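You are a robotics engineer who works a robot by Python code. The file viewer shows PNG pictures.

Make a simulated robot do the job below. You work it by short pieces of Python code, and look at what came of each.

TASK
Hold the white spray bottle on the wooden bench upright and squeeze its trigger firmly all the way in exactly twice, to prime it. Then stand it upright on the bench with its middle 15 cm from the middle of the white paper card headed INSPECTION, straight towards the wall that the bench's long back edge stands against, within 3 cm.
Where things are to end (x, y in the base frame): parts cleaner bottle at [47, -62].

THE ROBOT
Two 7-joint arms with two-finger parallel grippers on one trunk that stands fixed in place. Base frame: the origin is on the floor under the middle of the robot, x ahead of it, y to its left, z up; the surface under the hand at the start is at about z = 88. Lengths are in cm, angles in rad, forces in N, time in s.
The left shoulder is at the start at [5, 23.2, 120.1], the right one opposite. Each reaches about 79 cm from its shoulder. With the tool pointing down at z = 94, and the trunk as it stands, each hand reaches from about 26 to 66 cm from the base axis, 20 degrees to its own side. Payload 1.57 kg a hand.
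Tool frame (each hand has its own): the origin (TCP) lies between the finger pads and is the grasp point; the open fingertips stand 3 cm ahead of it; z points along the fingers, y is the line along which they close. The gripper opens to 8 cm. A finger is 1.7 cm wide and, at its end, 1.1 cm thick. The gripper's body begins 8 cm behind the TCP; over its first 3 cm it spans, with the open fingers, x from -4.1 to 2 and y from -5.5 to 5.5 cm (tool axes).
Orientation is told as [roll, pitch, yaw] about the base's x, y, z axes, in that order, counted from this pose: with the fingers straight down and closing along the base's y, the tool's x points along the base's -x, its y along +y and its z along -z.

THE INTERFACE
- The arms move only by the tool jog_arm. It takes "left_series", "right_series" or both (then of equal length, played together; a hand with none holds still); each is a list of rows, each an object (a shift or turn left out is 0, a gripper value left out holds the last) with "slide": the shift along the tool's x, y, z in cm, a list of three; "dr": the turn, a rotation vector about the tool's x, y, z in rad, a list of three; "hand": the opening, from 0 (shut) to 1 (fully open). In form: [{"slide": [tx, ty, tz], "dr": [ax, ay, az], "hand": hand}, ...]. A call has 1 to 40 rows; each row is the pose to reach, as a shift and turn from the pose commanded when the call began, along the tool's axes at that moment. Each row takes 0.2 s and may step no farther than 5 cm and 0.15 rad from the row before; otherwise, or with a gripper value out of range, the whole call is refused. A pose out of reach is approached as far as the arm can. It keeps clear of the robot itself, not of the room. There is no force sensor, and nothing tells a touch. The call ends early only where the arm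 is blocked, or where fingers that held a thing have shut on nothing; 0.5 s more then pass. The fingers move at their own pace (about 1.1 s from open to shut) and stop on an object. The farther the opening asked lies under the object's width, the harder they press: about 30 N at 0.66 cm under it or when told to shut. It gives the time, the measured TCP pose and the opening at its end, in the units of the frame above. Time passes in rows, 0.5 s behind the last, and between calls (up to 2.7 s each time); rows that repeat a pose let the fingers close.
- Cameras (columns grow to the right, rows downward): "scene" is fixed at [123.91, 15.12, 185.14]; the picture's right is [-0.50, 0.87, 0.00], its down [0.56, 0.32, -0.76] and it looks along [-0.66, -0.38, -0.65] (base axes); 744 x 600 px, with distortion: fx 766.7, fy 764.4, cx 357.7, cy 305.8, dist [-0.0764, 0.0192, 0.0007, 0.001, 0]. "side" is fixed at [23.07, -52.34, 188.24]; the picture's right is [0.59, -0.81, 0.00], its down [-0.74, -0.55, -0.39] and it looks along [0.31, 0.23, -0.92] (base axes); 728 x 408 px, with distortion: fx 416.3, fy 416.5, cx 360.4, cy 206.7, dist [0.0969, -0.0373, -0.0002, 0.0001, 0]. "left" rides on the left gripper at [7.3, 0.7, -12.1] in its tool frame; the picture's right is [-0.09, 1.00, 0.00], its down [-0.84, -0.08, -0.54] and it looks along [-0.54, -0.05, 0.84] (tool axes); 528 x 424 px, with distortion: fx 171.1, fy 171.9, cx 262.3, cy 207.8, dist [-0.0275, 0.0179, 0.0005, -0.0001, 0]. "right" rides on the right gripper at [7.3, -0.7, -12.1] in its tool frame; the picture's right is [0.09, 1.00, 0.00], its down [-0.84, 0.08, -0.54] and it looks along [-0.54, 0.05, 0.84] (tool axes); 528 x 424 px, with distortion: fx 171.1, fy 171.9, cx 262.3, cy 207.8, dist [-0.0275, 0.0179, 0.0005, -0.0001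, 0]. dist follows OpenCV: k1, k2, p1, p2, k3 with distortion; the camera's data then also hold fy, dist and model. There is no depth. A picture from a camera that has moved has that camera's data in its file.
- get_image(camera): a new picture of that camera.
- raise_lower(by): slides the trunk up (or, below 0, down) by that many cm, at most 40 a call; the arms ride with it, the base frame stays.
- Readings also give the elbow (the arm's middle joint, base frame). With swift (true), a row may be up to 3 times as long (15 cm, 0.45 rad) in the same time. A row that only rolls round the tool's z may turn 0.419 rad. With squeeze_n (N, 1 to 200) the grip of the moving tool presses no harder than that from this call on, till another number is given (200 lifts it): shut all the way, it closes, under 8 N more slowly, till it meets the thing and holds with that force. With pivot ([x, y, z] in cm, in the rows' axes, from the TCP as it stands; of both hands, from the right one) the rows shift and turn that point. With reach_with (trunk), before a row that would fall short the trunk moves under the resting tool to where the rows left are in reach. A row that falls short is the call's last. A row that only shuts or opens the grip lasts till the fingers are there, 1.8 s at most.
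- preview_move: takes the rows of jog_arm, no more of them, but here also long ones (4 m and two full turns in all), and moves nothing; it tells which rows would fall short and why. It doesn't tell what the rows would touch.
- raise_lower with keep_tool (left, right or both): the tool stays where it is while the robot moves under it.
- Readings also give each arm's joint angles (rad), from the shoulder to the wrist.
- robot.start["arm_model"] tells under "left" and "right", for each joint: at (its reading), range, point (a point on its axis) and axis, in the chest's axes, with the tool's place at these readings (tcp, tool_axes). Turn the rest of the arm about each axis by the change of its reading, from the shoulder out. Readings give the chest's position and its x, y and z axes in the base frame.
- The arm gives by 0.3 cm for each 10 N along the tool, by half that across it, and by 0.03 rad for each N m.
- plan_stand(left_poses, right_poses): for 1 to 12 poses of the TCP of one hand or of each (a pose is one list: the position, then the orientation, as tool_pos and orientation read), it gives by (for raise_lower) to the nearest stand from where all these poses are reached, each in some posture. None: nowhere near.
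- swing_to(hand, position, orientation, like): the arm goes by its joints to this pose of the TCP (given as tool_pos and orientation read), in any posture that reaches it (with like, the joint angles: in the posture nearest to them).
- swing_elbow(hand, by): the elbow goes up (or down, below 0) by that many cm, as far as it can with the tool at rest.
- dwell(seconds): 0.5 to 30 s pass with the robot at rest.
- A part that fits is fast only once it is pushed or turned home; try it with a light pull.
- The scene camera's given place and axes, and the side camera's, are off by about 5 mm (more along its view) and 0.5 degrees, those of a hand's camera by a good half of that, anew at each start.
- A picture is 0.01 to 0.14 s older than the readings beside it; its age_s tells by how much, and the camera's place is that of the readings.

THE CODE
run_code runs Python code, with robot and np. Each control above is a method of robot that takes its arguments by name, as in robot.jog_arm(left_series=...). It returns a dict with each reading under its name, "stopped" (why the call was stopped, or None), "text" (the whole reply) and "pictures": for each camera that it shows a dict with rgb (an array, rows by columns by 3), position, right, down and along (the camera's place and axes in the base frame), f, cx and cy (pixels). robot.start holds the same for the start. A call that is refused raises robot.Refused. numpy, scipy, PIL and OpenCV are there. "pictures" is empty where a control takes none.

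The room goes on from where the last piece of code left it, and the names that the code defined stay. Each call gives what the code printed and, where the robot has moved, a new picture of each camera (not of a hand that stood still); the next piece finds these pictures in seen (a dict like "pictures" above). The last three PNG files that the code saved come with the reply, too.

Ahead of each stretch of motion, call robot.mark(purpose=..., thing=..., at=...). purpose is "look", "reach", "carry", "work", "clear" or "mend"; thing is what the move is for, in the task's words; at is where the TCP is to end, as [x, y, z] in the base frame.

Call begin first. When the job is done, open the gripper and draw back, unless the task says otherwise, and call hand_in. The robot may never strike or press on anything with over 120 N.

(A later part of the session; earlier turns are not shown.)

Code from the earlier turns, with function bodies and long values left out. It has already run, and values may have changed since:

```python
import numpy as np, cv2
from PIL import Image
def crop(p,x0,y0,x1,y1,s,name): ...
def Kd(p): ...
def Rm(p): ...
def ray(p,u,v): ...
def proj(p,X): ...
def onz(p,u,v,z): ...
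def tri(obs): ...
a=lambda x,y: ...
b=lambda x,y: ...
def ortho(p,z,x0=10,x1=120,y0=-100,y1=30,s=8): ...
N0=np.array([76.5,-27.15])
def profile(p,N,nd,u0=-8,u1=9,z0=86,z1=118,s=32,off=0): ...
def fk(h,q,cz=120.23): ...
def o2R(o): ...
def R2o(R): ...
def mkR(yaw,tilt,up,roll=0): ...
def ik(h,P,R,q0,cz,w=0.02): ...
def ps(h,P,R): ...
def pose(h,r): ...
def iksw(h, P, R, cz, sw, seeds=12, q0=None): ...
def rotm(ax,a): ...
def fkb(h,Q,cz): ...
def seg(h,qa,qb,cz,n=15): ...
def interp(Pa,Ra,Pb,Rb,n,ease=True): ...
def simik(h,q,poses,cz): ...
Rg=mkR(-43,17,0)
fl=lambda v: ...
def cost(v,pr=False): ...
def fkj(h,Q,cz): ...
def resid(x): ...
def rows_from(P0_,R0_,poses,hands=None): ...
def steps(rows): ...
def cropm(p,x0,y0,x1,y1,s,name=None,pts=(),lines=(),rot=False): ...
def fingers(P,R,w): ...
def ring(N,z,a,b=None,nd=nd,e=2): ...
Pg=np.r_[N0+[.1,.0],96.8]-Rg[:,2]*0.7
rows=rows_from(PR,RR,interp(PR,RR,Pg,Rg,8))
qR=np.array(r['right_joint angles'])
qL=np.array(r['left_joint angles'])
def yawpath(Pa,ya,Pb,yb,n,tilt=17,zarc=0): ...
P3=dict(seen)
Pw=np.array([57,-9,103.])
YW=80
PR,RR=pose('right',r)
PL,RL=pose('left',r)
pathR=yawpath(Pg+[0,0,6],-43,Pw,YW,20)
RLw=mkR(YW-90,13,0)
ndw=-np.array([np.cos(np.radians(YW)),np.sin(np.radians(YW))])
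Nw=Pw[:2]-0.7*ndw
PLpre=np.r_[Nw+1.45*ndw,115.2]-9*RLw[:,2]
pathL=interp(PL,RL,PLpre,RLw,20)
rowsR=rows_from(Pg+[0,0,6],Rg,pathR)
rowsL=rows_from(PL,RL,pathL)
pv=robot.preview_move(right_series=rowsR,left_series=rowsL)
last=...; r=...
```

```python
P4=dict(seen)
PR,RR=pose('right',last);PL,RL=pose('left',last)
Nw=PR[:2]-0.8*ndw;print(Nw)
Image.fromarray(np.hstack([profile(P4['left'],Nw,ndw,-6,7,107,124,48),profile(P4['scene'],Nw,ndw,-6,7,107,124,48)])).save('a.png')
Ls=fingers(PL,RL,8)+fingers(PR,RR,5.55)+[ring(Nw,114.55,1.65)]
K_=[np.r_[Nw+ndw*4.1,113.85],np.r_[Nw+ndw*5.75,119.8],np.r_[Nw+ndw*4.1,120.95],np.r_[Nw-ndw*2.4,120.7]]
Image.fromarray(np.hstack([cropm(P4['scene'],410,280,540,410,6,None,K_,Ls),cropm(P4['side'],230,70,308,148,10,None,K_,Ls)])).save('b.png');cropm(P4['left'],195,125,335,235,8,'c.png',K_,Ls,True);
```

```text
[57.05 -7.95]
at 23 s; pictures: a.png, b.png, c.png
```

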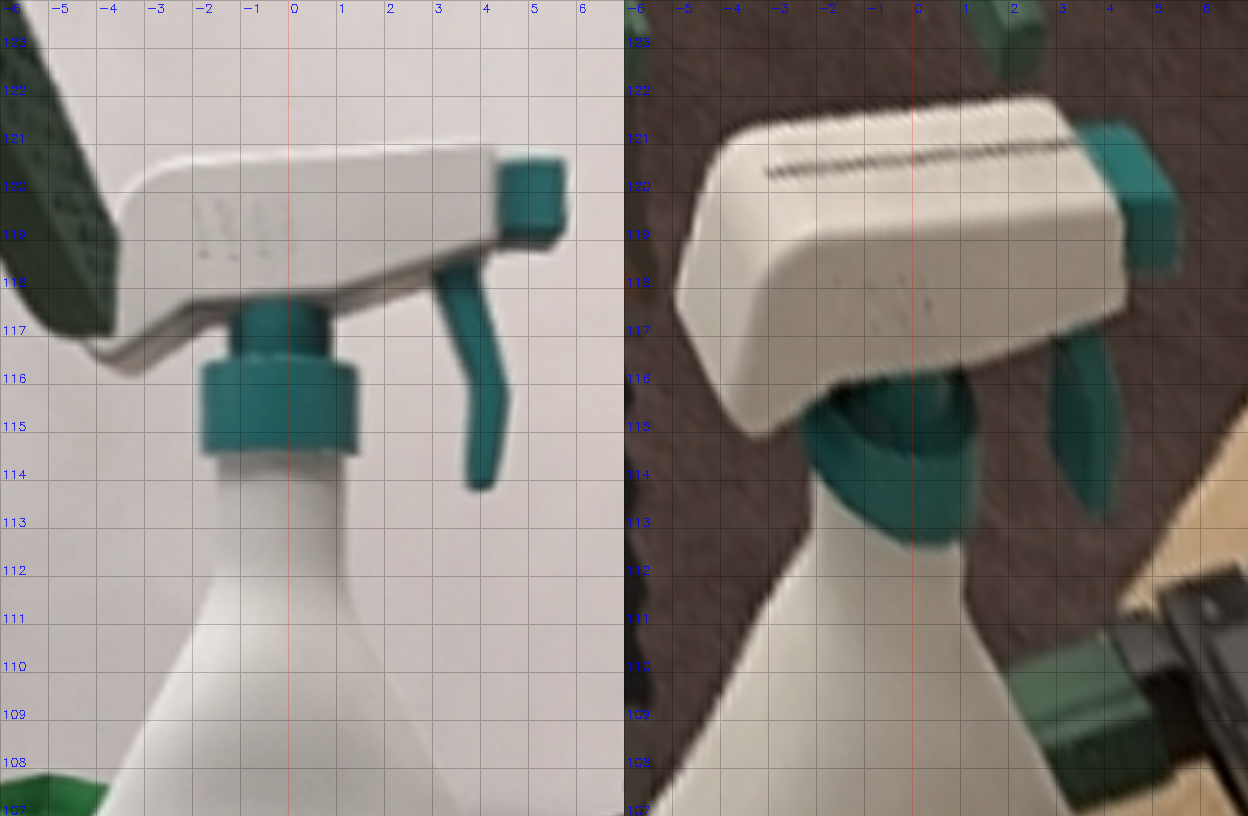

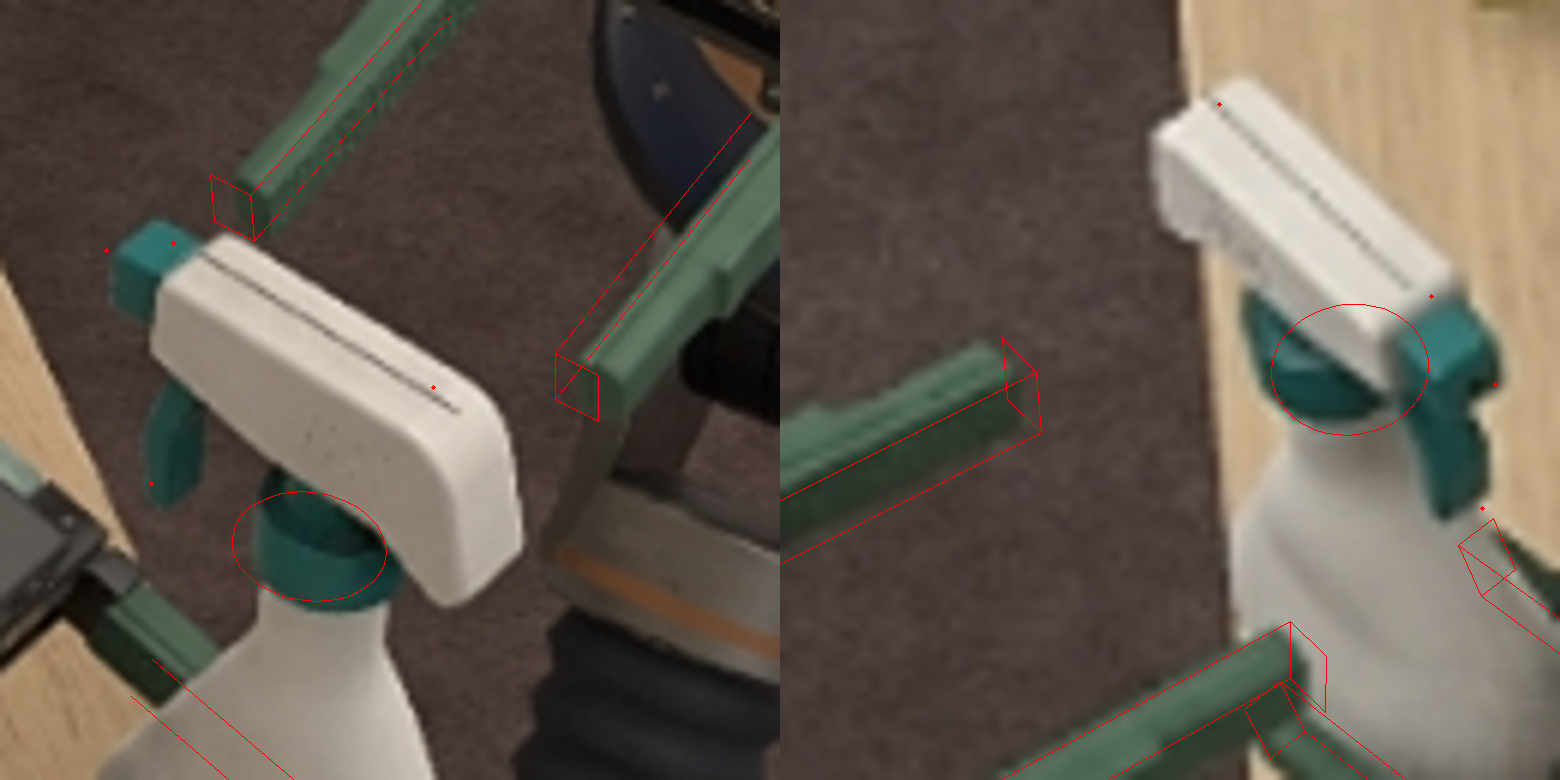

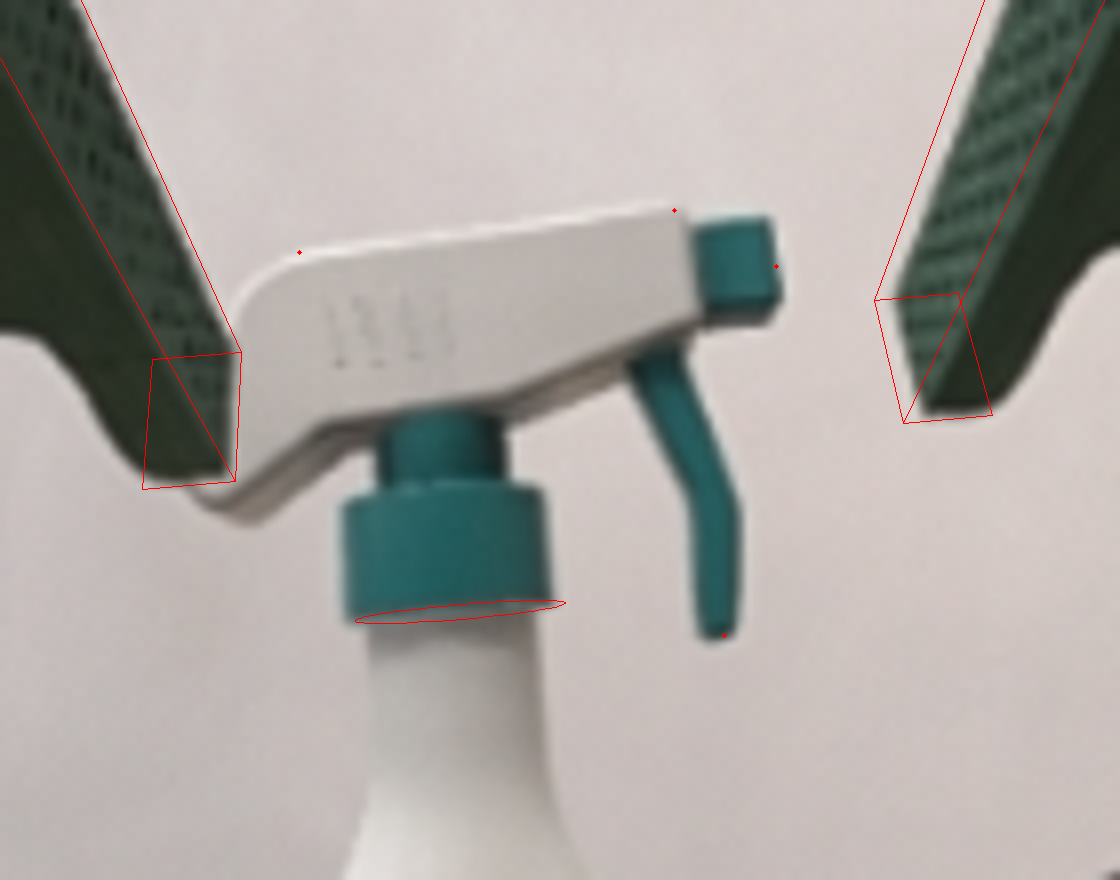

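```python
for roll in (4,-4):
    Rq=mkR(YW-90,10,0,roll)
    if Rq[2,1]*(Rq[:2,1]@ndw)<0: break
print(roll,Rq[:,1],ndw)
Pq=np.r_[Nw+1.24*ndw,114.2]
robot.mark(purpose='reach',thing='spray bottle trigger',at=fl(Pq))
path=interp(PL,RL,Pq-4.5*Rq[:,2],Rq,3,False)+[(Pq-d*Rq[:,2],Rq) for d in (3,1.6,0.6,0)]
rows=rows_from(PL,RL,path)
pv=robot.preview_move(left_series=rows);print(pv['text'])
if 'every row' in pv['text']:
    r=robot.jog_arm(left_series=rows);print(r['text']);last=r
print(Pq)
def look(name='a.png'):
    pl=robot.get_image(camera='left')['pictures']['left'];ps_=robot.get_image(camera='scene')['pictures']['scene']
    Image.fromarray(np.hstack([profile(pl,Nw,ndw,-6,7,107,124,48),cropm(ps_,410,290,520,410,6.8)])).save(name);return pl
I0=look()
```

```text
4 [0.19 0.98 0.07] [-0.17 -0.98]
every row is in reach
time_s: 25.5
left_tool_pos: [56.9, -9.12, 114.24]
left_orientation: [0.389, -1.379, -0.568]
left_grip_width: 7.99
left_joint angles: [1.918, 0.042, -1.745, 1.613, -2.656, 1.318, -1.518]
left_elbow: [33.02, 22.28, 122.03]
right_tool_pos: [57.05, -8.76, 102.67]
right_orientation: [0.01, -1.272, 1.386]
right_grip_width: 5.55
right_joint angles: [1.126, 0.632, -0.892, 1.278, 2.162, -1.075, -1.082]
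right_elbow: [27.84, -39.33, 102.44]
left joints allow a turn about the tool's z of: [2.094, -4.712]
trunk travel left (down, up): [-29.0, 15.3]
chest position: [0.14, -0.02, 112.2]
chest axes: [[1.0, 0.0, -0.0007], [0.0, 1.0, 0.0001], [0.0007, -0.0001, 1.0]]
[ 56.83  -9.17 114.2 ]
at 26 s; pictures: scene, left, side, a.png
```

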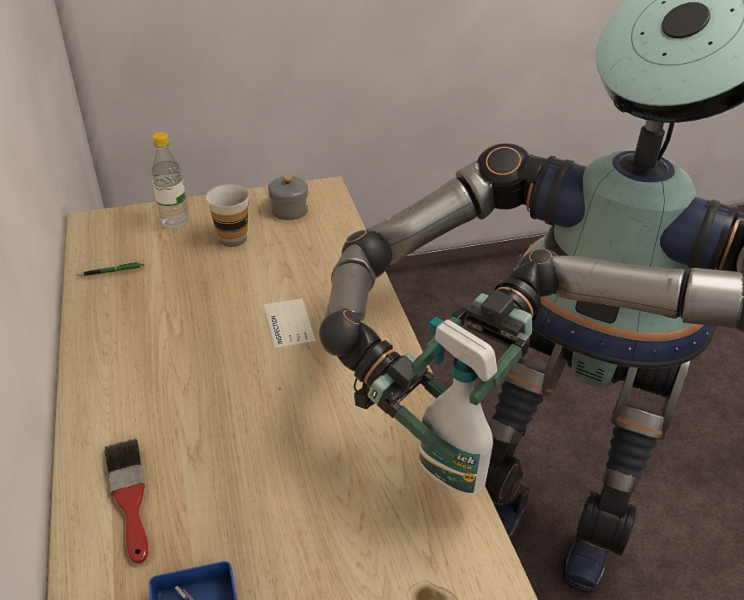

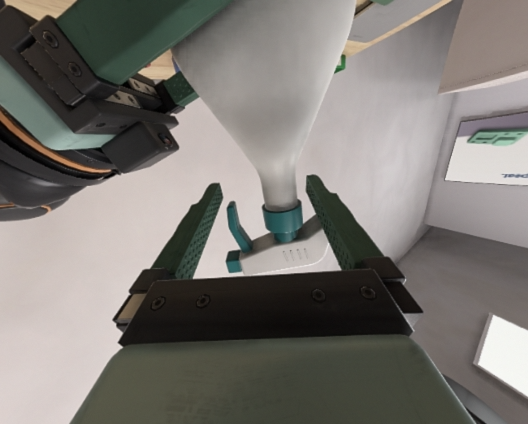

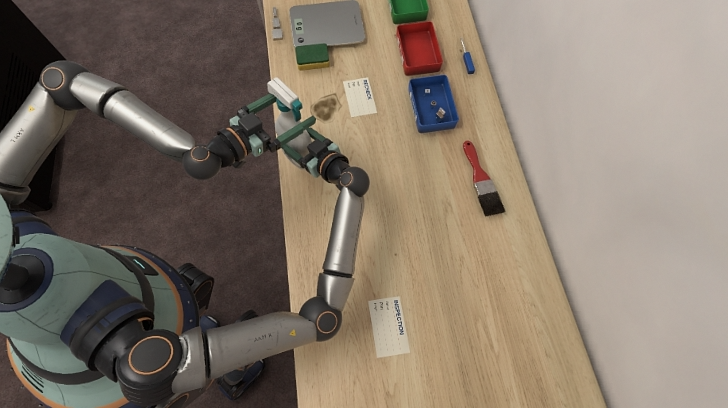

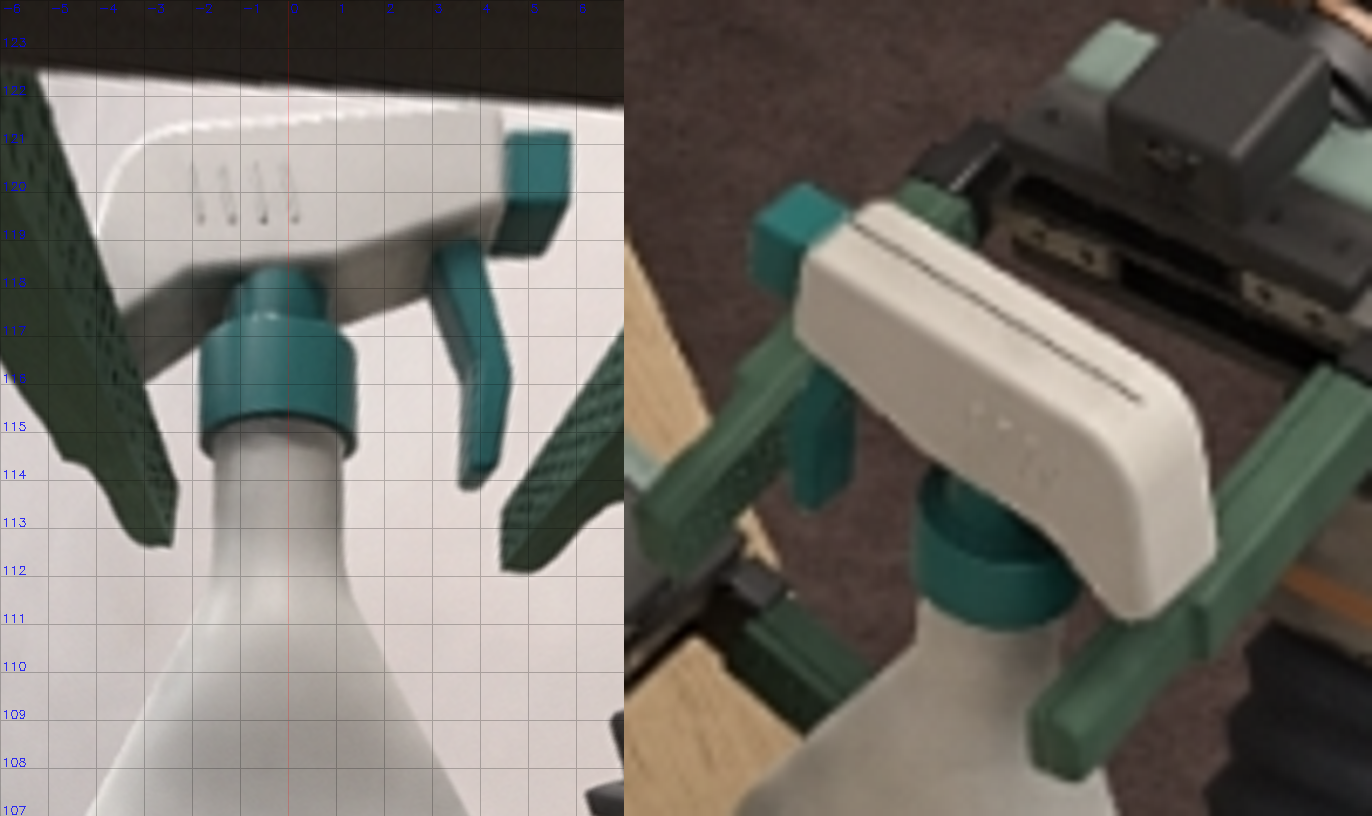

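```python
robot.mark(purpose='work',thing='spray bottle trigger',at=fl(Pq+Rq@[-.2,.9,0]))
rows=[{'slide':[-.2,y,0],'hand':0.0} for y in (.1,.45,.9,.9,.9)]
r=robot.jog_arm(left_series=rows);print(r['text']);last=r
I1=look()
```

```text
time_s: 26.7
left_tool_pos: [57.02, -8.24, 114.4]
left_orientation: [0.416, -1.38, -0.588]
left_grip_width: 4.97
left_joint angles: [1.925, 0.066, -1.749, 1.634, -2.656, 1.318, -1.52]
left_elbow: [32.9, 23.31, 122.1]
right_tool_pos: [57.18, -8.64, 102.85]
right_orientation: [-0.001, -1.267, 1.393]
right_grip_width: 5.55
right_joint angles: [1.131, 0.632, -0.895, 1.281, 2.155, -1.073, -1.077]
right_elbow: [27.88, -39.36, 102.8]
left joints allow a turn about the tool's z of: [2.094, -4.712]
trunk travel left (down, up): [-29.0, 15.3]
chest position: [0.14, -0.01, 112.2]
chest axes: [[1.0, 0.0, -0.0007], [0.0, 1.0, 0.0001], [0.0007, -0.0001, 1.0]]
at 27 s; pictures: scene, left, side, a.png
```

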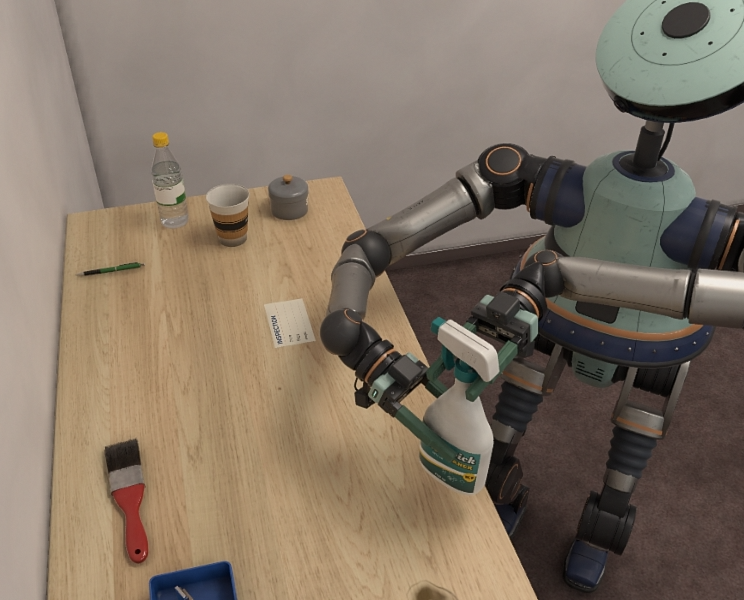

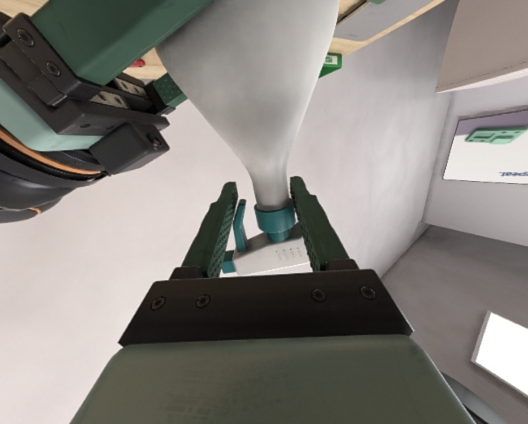

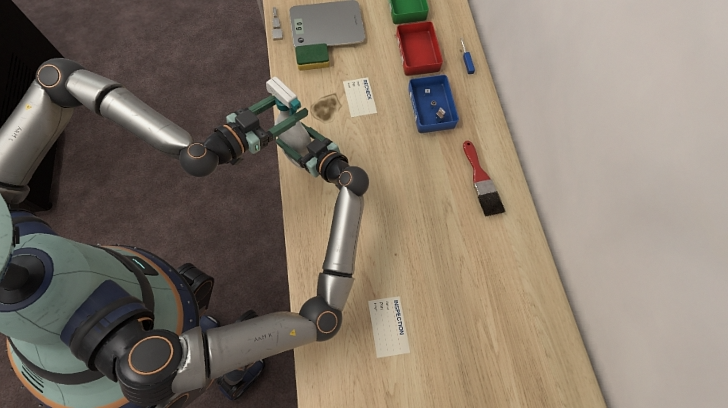

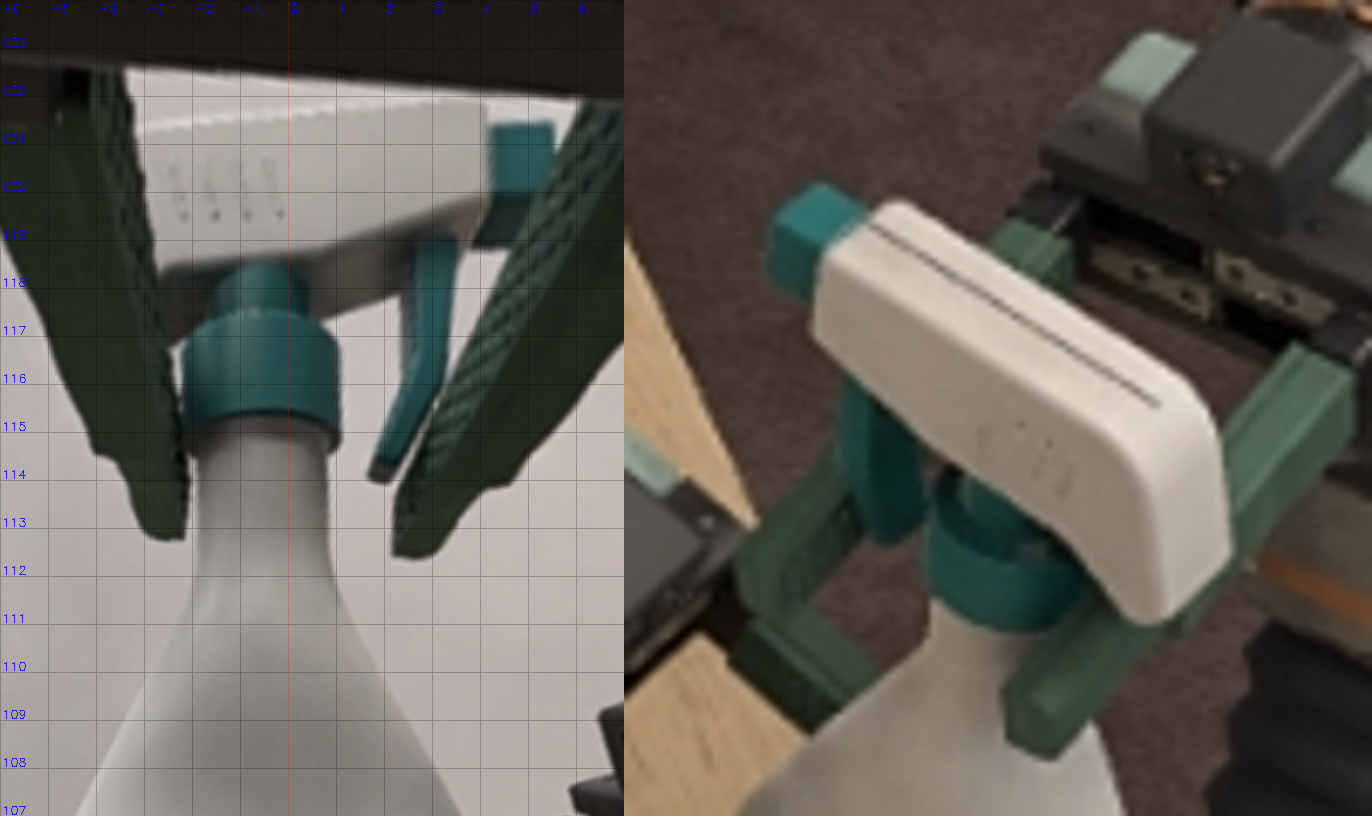

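```python
robot.mark(purpose='work',thing='spray bottle trigger',at=fl(Pq+Rq@[-.2,.9,0]))
r=robot.jog_arm(left_series=[{'hand':0.0}],squeeze_n=22);print(r['text']);last=r
I1b=robot.get_image(camera='left')['pictures']['left']
Image.fromarray(np.hstack([cropm(I,215,185,305,280,6,rot=True) for I in (I0,I1,I1b)])).save('a.png')
```

```text
time_s: 27.7
left_tool_pos: [57.07, -8.26, 114.38]
left_orientation: [0.407, -1.387, -0.58]
left_grip_width: 4.97
left_joint angles: [1.923, 0.066, -1.749, 1.634, -2.662, 1.318, -1.517]
left_elbow: [32.96, 23.24, 121.81]
right_tool_pos: [57.2, -8.69, 102.83]
right_orientation: [0.009, -1.265, 1.386]
right_grip_width: 5.55
right_joint angles: [1.133, 0.632, -0.897, 1.279, 2.155, -1.077, -1.075]
right_elbow: [27.88, -39.36, 102.8]
left joints allow a turn about the tool's z of: [2.094, -4.712]
trunk travel left (down, up): [-29.0, 15.3]
chest position: [0.14, -0.02, 112.2]
chest axes: [[1.0, 0.0, -0.0008], [0.0, 1.0, 0.0001], [0.0008, -0.0001, 1.0]]
at 28 s; pictures: scene, side, a.png
```

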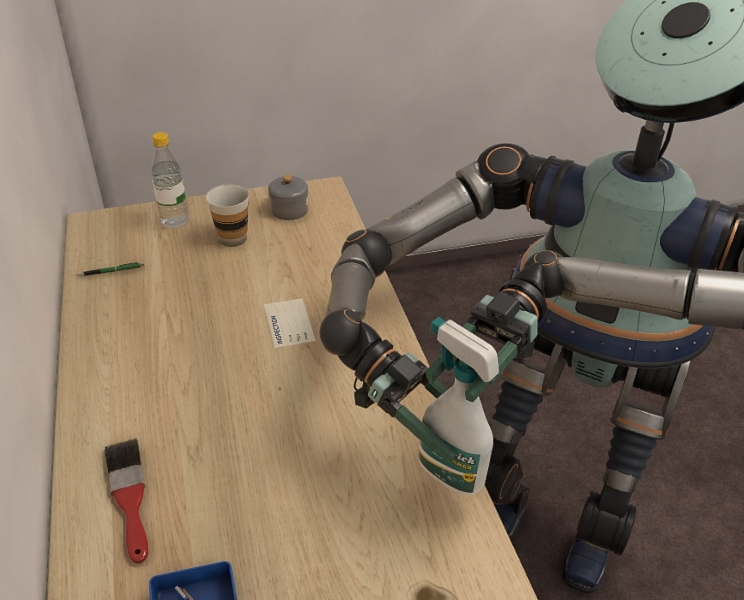

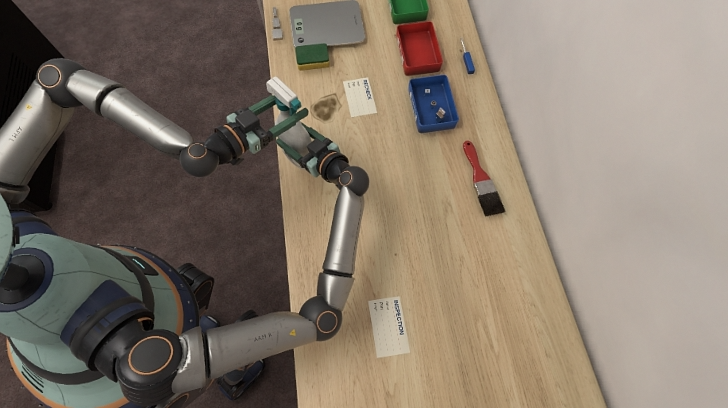

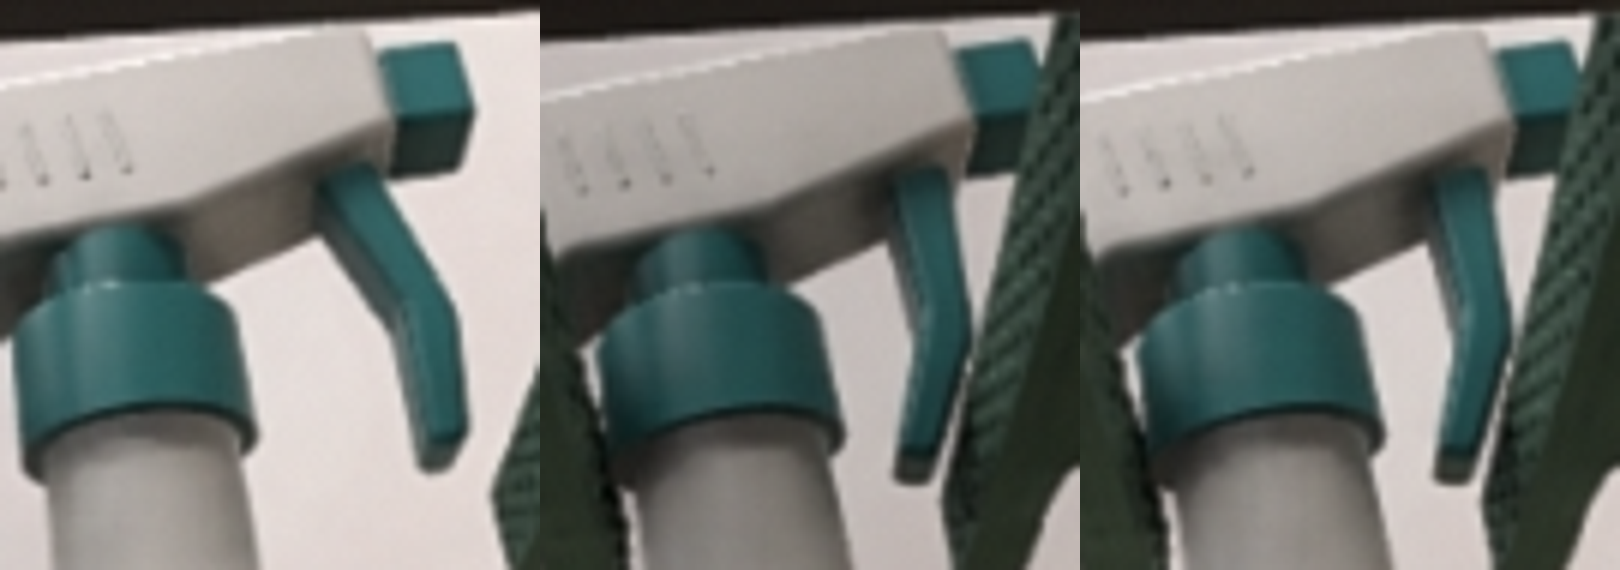

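```python
robot.mark(purpose='work',thing='spray bottle trigger',at=fl(Pq+Rq@[0.05,.05,0]))
rows=[{'slide':[x,y,0],'hand':0.93} for x,y in ((0,-.55),(0,-.85),(.25,-.85))]
r=robot.jog_arm(left_series=rows,squeeze_n=200);print(r['text']);last=r
I2=look()
Image.fromarray(np.hstack([cropm(I,215,185,305,280,6,rot=True) for I in (I0,I2)])).save('b.png')
```

```text
time_s: 29.4
left_tool_pos: [56.91, -9.17, 114.22]
left_orientation: [0.4, -1.385, -0.574]
left_grip_width: 7.46
left_joint angles: [1.918, 0.038, -1.749, 1.616, -2.663, 1.326, -1.51]
left_elbow: [33.08, 22.49, 121.94]
right_tool_pos: [56.99, -8.89, 102.73]
right_orientation: [0.008, -1.274, 1.385]
right_grip_width: 5.55
right_joint angles: [1.126, 0.632, -0.892, 1.278, 2.161, -1.075, -1.082]
right_elbow: [27.86, -39.31, 102.65]
left joints allow a turn about the tool's z of: [2.094, -4.712]
trunk travel left (down, up): [-29.0, 15.3]
chest position: [0.14, -0.03, 112.2]
chest axes: [[1.0, 0.0, -0.0007], [0.0, 1.0, 0.0002], [0.0007, -0.0002, 1.0]]
at 29 s; pictures: scene, left, side, a.png, b.png
```

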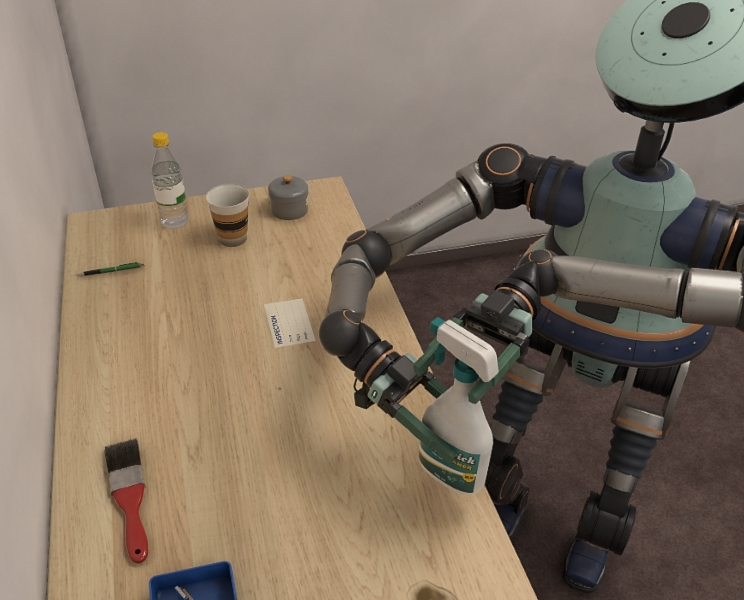

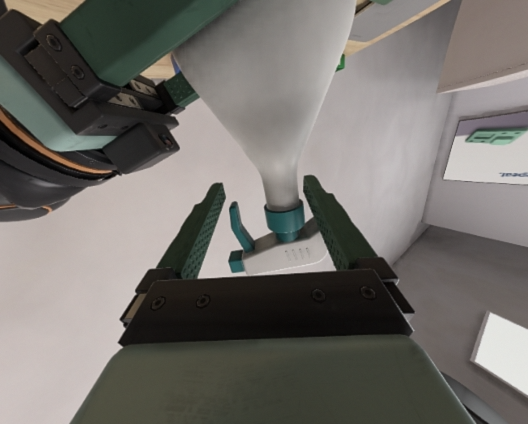

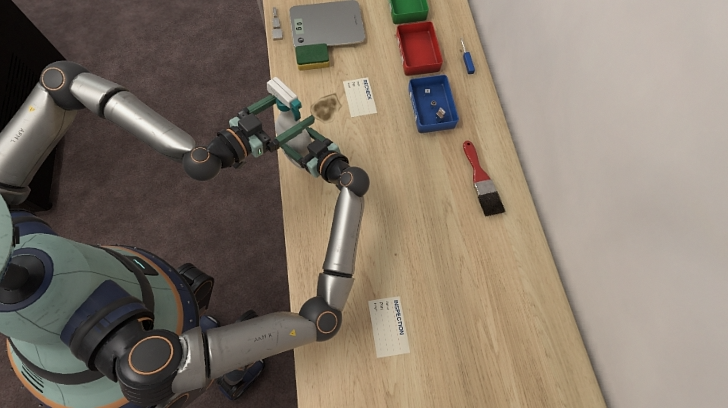

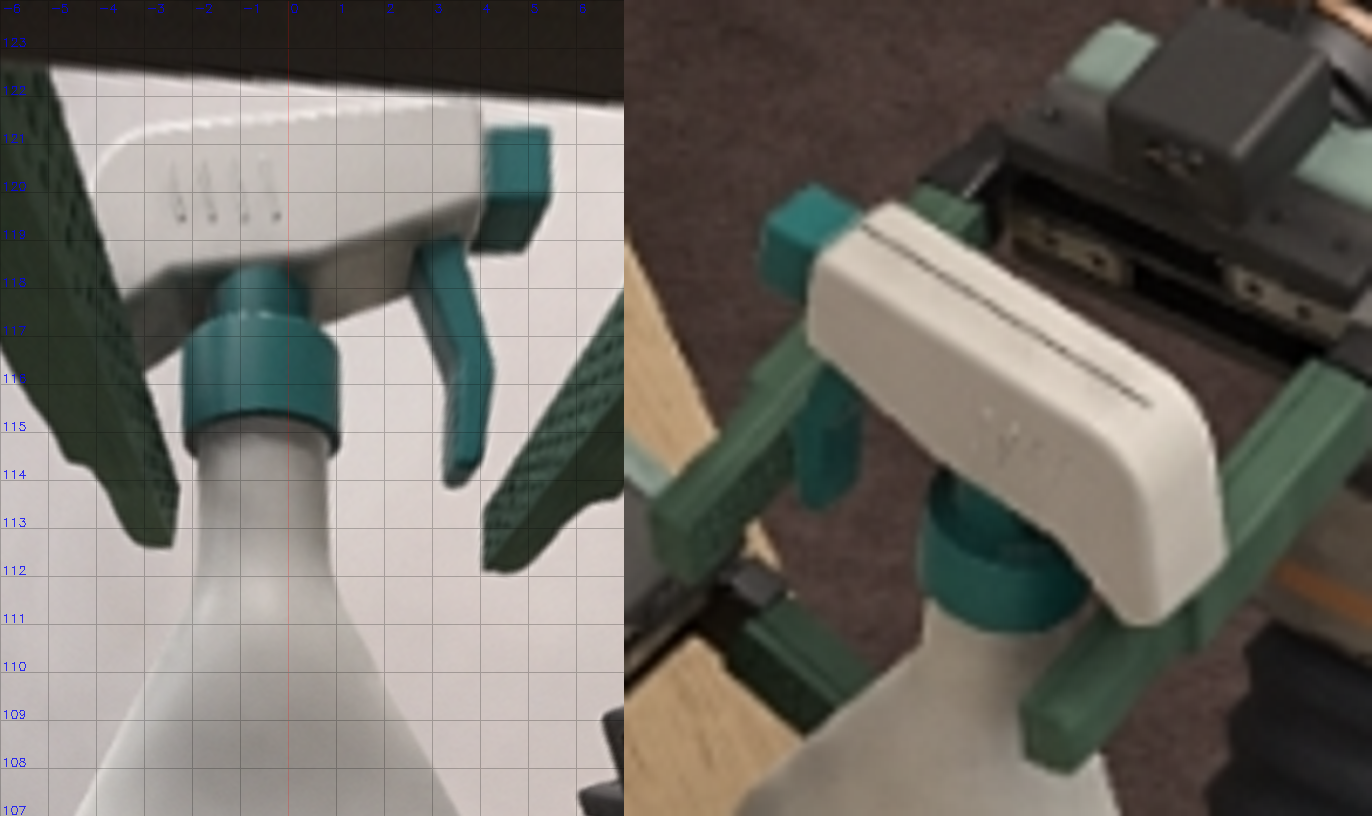

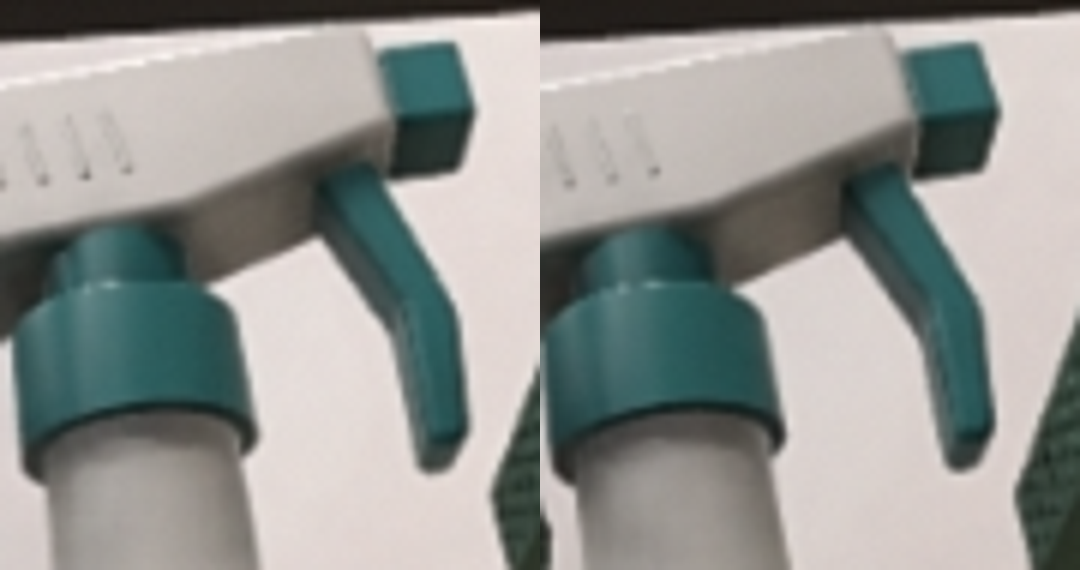

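```python
robot.mark(purpose='work',thing='spray bottle trigger',at=fl(Pq+Rq@[0.05,.5,0]))
rows=[{'slide':[0,y,0],'hand':0.0} for y in (.15,.35,.45,.45,.45)]
r=robot.jog_arm(left_series=rows);print(r['text']);last=r
I3=look()
Image.fromarray(np.hstack([cropm(I,215,185,305,280,6,rot=True) for I in (I1,I3)])).save('b.png')
def teal(I):
    s=48;us=np.arange(-6,7,1/s);zs=np.arange(124,107,-1/s);Z,U=np.meshgrid(zs,us,indexing='ij')
    uv=proj(I,np.stack([Nw[0]+U*ndw[0],Nw[1]+U*ndw[1],Z],-1).reshape(-1,3)).reshape(Z.shape+(2,)).astype(np.float32)
    im=cv2.remap(I['rgb'],uv[...,0],uv[...,1],cv2.INTER_CUBIC).astype(int)
    m=((im[...,2]-im[...,0]>14)&(im[...,1]-im[...,2]<12)&(im[...,0]<100)&(Z>114.6)&(Z<118.3)).astype(np.uint8)
    n,lab,st,ce=cv2.connectedComponentsWithStats(cv2.morphologyEx(m,cv2.MORPH_OPEN,np.ones((9,9))))
    k=1+np.argsort(-st[1:,4])[:2];col,tr=[lab==i for i in k]
    return round(U[col].mean(),2),round(U[tr&(Z<115.3)].mean()-U[col].mean(),2),round(np.degrees(np.arctan(np.polyfit(Z[tr],U[tr],1)[0])),1)
for I in (I0,I1,I1b,I2,I3): print(teal(I))
```

```text
time_s: 30.9
left_tool_pos: [56.99, -8.54, 114.14]
left_orientation: [0.423, -1.381, -0.592]
left_grip_width: 4.81
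left_joint angles: [1.922, 0.056, -1.752, 1.625, -2.66, 1.321, -1.517]
left_elbow: [33.06, 22.68, 122.02]
right_tool_pos: [57.13, -8.98, 102.97]
right_orientation: [0.017, -1.276, 1.374]
right_grip_width: 5.55
right_joint angles: [1.124, 0.635, -0.89, 1.279, 2.162, -1.072, -1.079]
right_elbow: [27.78, -39.5, 102.69]
left joints allow a turn about the tool's z of: [2.094, -4.712]
trunk travel left (down, up): [-29.0, 15.3]
chest position: [0.14, -0.02, 112.2]
chest axes: [[1.0, 0.0, -0.0007], [0.0, 1.0, 0.0001], [0.0007, -0.0001, 1.0]]
(np.float64(-0.24), np.float64(4.31), np.float64(-7.1))
(np.float64(-0.58), np.float64(2.86), np.float64(12.7))
(np.float64(-0.59), np.float64(2.88), np.float64(11.4))
(np.float64(-0.6), np.float64(4.34), np.float64(-7.5))
(np.float64(-0.28), np.float64(2.93), np.float64(10.9))
at 31 s; pictures: scene, left, side, a.png, b.png
```

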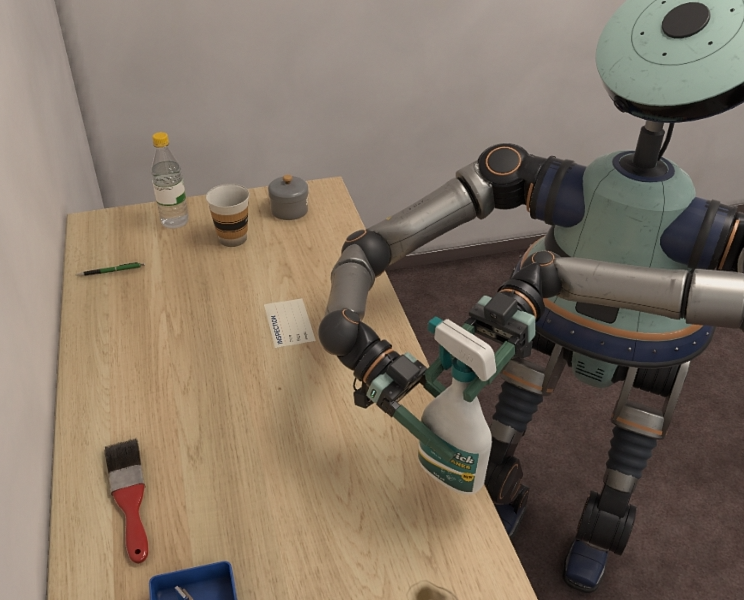

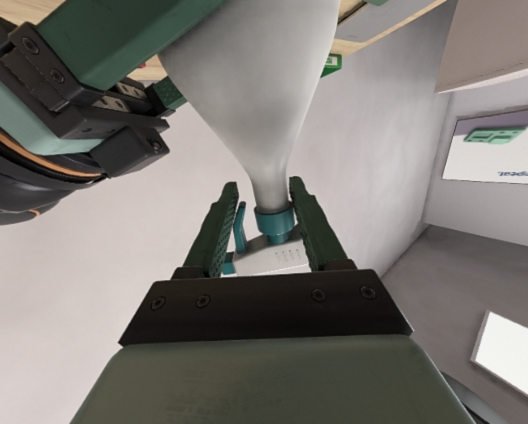

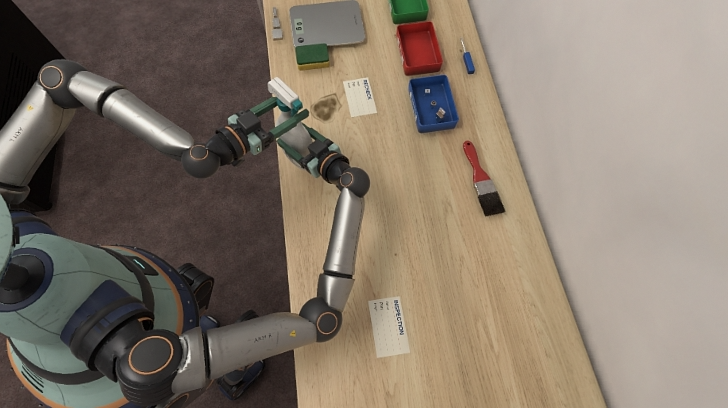

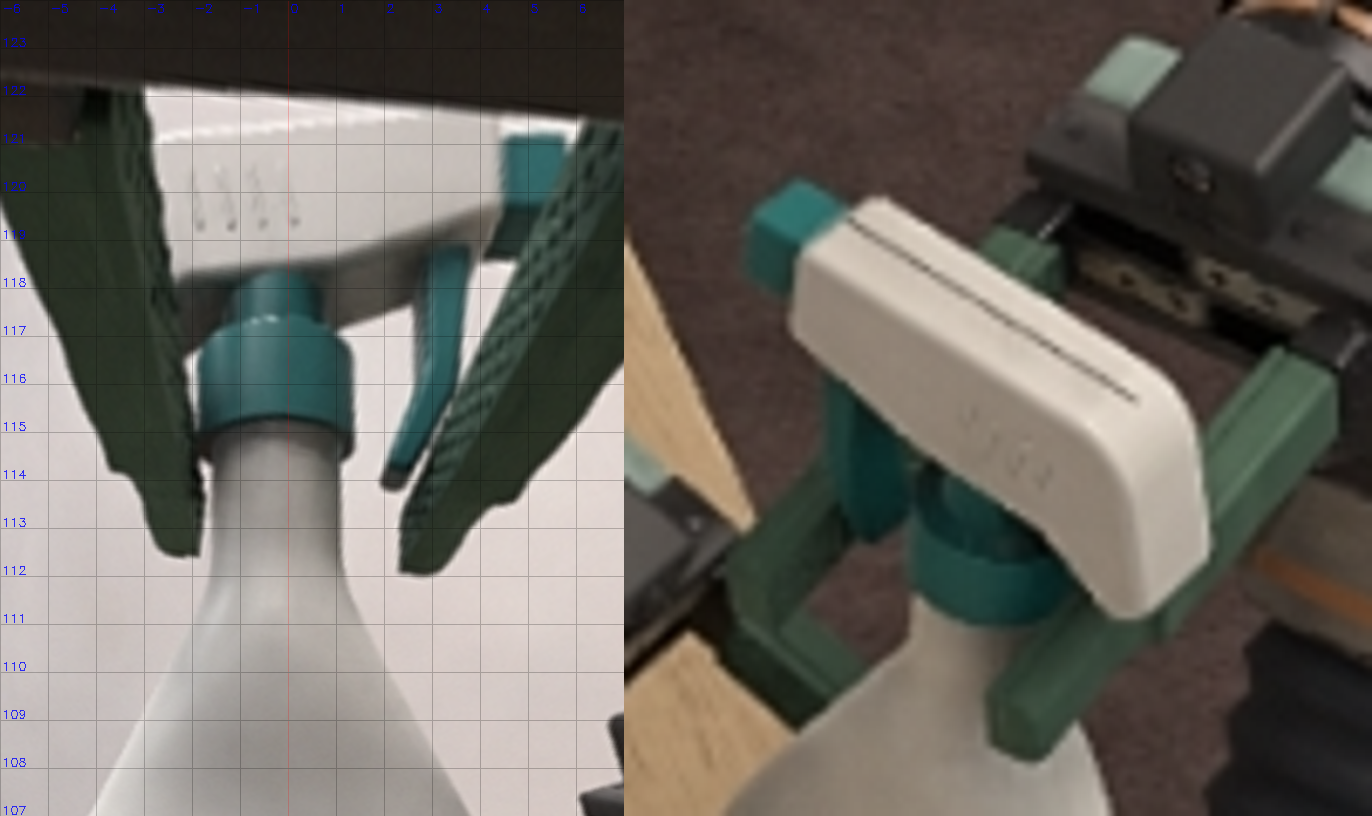

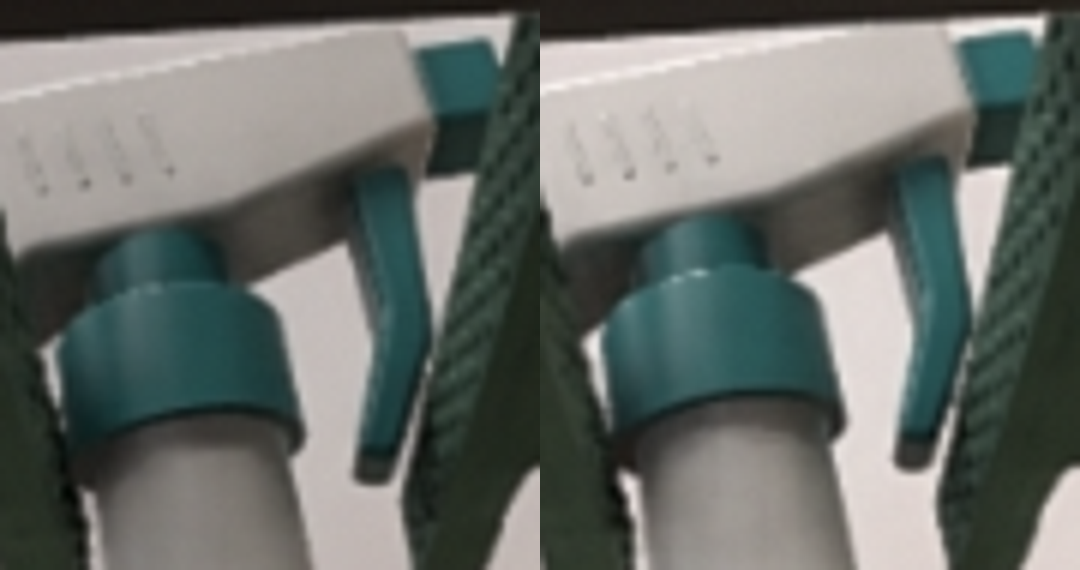

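```python
qR=np.array(last['right_joint angles']);c=112.2
GO=np.array([47.0,-61.6])
def carry(yp,lead,n=20,zend=100.):
    Rp=mkR(yp,17,0);d=np.array([np.cos(np.radians(yp)),np.sin(np.radians(yp))])
    Pe=np.r_[GO-0.8*d,zend];out=[]
    for i in range(1,n+1):
        s=i/n;s=0.6*s+0.4*(3*s*s-2*s**3);sy=s+lead*s*(1-s);sp_=s-lead*s*(1-s)
        P=Pw+(Pe-Pw)*sp_;P[2]=Pw[2]+(Pe[2]-Pw[2])*s**3
        out.append((P,mkR(YW+(yp-YW)*sy,17,0)))
    return out
for yp in (-25,-40):
  for lead in (0,.25,.5):
    path=carry(yp,lead);Pe,Rp=path[-1];Pd=np.r_[Pe[:2],96.9]
    Qs=simik('right',qR,path+[(Pd,Rp),(Pd-6*Rp[:,2],Rp),(Pd-13*Rp[:,2],Rp)],c);p2,r2,pts2,J2=fkj('right',Qs,c)
    print(yp,lead,'minsv',np.linalg.svd(J2)[1][:,-1].min().round(2),'maxdq',np.abs(np.diff(Qs,axis=0)).max().round(2),'elbz',pts2[:,3,2].min().round(1),'q5max',Qs[:,4].max().round(2))
    for i in (9,14,20,22): print('   ',i,Qs[i],pts2[i,3],pts2[i,5])
```

```text
-25 0 minsv 0.04 maxdq 0.35 elbz 102.6 q5max 2.66
    9 [ 0.71  1.59 -0.83  1.95  2.09 -0.21 -0.58] [  6.7  -52.68 112.29] [ 33.82 -44.4  108.76]
    14 [ 0.06  2.06 -0.64  1.97  2.27  0.41 -0.31] [  5.89 -49.72 125.14] [ 28.49 -49.2  107.67]
    20 [-0.2   2.05 -0.62  1.83  2.63  0.65 -0.41] [  9.09 -49.87 124.19] [ 28.08 -52.76 103.04]
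    22 [ 0.13  2.37 -1.11  2.29  2.44  0.85 -0.23] [  3.39 -45.09 131.94] [ 16.81 -47.51 106.84]
-25 0.25 minsv 0.11 maxdq 0.34 elbz 102.6 q5max 2.14
    9 [ 0.85  1.51 -0.95  2.08  0.81 -0.3   0.71] [  8.42 -52.49 110.76] [ 33.55 -39.04 108.76]
    14 [ 0.87  1.77 -1.13  2.07  0.11 -0.43  1.59] [  2.48 -52.44 115.46] [ 29.07 -45.49 107.66]
    20 [ 0.95  1.77 -1.37  1.83 -0.16 -0.49  1.93] [  2.05 -52.46 114.82] [ 28.07 -52.77 103.03]
    22 [ 1.02  2.2  -1.5   2.29 -0.28 -0.54  2.06] [ -8.24 -48.23 120.56] [ 16.81 -47.52 106.83]
-25 0.5 minsv 0.14 maxdq 0.37 elbz 102.6 q5max 2.13
    9 [ 0.76  1.35 -0.81  2.17  0.48 -0.61  1.  ] [ 11.41 -51.63 107.45] [ 33.52 -33.58 108.76]
    14 [ 0.59  1.72 -0.84  2.14  0.11 -0.65  1.63] [  4.46 -52.55 115.4 ] [ 29.77 -41.78 107.67]
    20 [ 0.68  1.79 -1.16  1.83 -0.23 -0.5   2.05] [  2.75 -52.36 116.26] [ 28.07 -52.77 103.03]
    22 [ 0.81  2.21 -1.4   2.29 -0.42 -0.58  2.28] [ -6.38 -47.98 123.53] [ 16.81 -47.52 106.83]
-40 0 minsv 0.07 maxdq 0.53 elbz 102.6 q5max 2.15
    9 [ 0.86  1.59 -0.99  2.04  0.98 -0.21  0.56] [  6.59 -52.68 112.29] [ 32.82 -41.91 108.76]
    14 [ 1.04  1.75 -1.27  2.08  0.15 -0.58  1.55] [  2.47 -52.54 114.38] [ 29.2  -44.98 107.66]
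    20 [ 1.01  1.66 -1.36  1.89  0.04 -0.89  1.79] [  4.6  -52.71 112.96] [ 31.   -48.17 103.03]
    22 [ 1.01  1.96 -1.38  2.42  0.04 -1.13  1.85] [ -2.64 -51.24 117.42] [ 21.48 -40.18 106.83]
-40 0.25 minsv 0.13 maxdq 0.39 elbz 102.6 q5max 2.14
    9 [ 0.74  1.46 -0.82  2.16  0.46 -0.52  1.07] [  9.21 -52.31 109.61] [ 32.74 -36.13 108.76]
    14 [ 0.64  1.69 -0.87  2.15  0.14 -0.81  1.62] [  4.92 -52.64 114.49] [ 30.16 -41.12 107.67]
    20 [ 0.59  1.68 -0.98  1.89  0.03 -0.89  1.85] [  5.06 -52.66 114.11] [ 31.   -48.17 103.03]
    22 [ 0.62  2.01 -1.09  2.42  0.02 -1.12  2.04] [ -0.59 -50.59 121.69] [ 21.48 -40.18 106.83]
-40 0.5 minsv 0.14 maxdq 0.41 elbz 102.6 q5max 2.12
    9 [ 0.74  1.25 -0.78  2.23  0.32 -0.89  1.12] [ 13.3  -50.66 105.23] [ 33.   -30.28 108.76]
    14 [ 0.57  1.54 -0.73  2.19  0.16 -1.06  1.54] [  7.4  -52.61 111.23] [ 31.26 -37.31 107.67]
    20 [ 0.48  1.69 -0.89  1.89  0.03 -0.89  1.87] [  5.23 -52.63 114.52] [ 31.   -48.17 103.03]
    22 [ 0.52  2.04 -1.02  2.42  0.01 -1.12  2.1 ] [  0.11 -50.29 122.87] [ 21.48 -40.18 106.83]
at 31 s; pictures: none, as the robot has not moved
```

```python
PL,RL=pose('left',last)
robot.mark(purpose='clear',thing='spray bottle trigger',at=fl(PL+RL@[0,-.7,-12]))
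rows=[{'slide':[0,y,z],'hand':1.0} for y,z in ((-.5,0),(-.7,0),(-.7,-.3),(-.7,-2),(-.7,-5),(-.7,-8),(-.7,-10.7),(-.7,-12))]
pv=robot.preview_move(left_series=rows);print(pv['text'])
assert 'every row' in pv['text']
r=robot.jog_arm(left_series=rows);print(r['text']);last=r
I4=look();print(teal(I4))
pr=robot.get_image(camera='right')['pictures']['right']
Image.fromarray(np.hstack([cropm(I,200,30,350,280,4,rot=True) for I in (P3['right'],pr)])).save('b.png')
pathC=carry(-32,.3,22,99.)
print(robot.preview_move(right_series=rows_from(Pw,mkR(YW,17,0),pathC))['text'],steps(rows_from(Pw,mkR(YW,17,0),pathC)))
```

```text
every row is in reach
time_s: 33.0
left_tool_pos: [45.06, -7.57, 116.15]
left_orientation: [0.385, -1.382, -0.56]
left_grip_width: 7.99
left_joint angles: [2.075, 0.063, -1.669, 2.007, -2.503, 1.641, -1.368]
left_elbow: [30.91, 23.1, 126.29]
right_tool_pos: [57.06, -8.9, 102.8]
right_orientation: [0.01, -1.274, 1.386]
right_grip_width: 5.55
right_joint angles: [1.127, 0.632, -0.892, 1.278, 2.161, -1.075, -1.082]
right_elbow: [27.63, -39.53, 102.97]
left joints allow a turn about the tool's z of: [2.094, -4.712]
trunk travel left (down, up): [-29.0, 15.3]
chest position: [0.16, -0.01, 112.17]
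chest axes: [[1.0, 0.0, -0.0009], [0.0, 1.0, 0.0], [0.0009, 0.0, 1.0]]
(np.float64(-0.4), np.float64(4.31), np.float64(-10.4))
every row is in reach [np.float64(3.081), np.float64(0.113)]
at 33 s; pictures: scene, left, side, a.png, b.png
```

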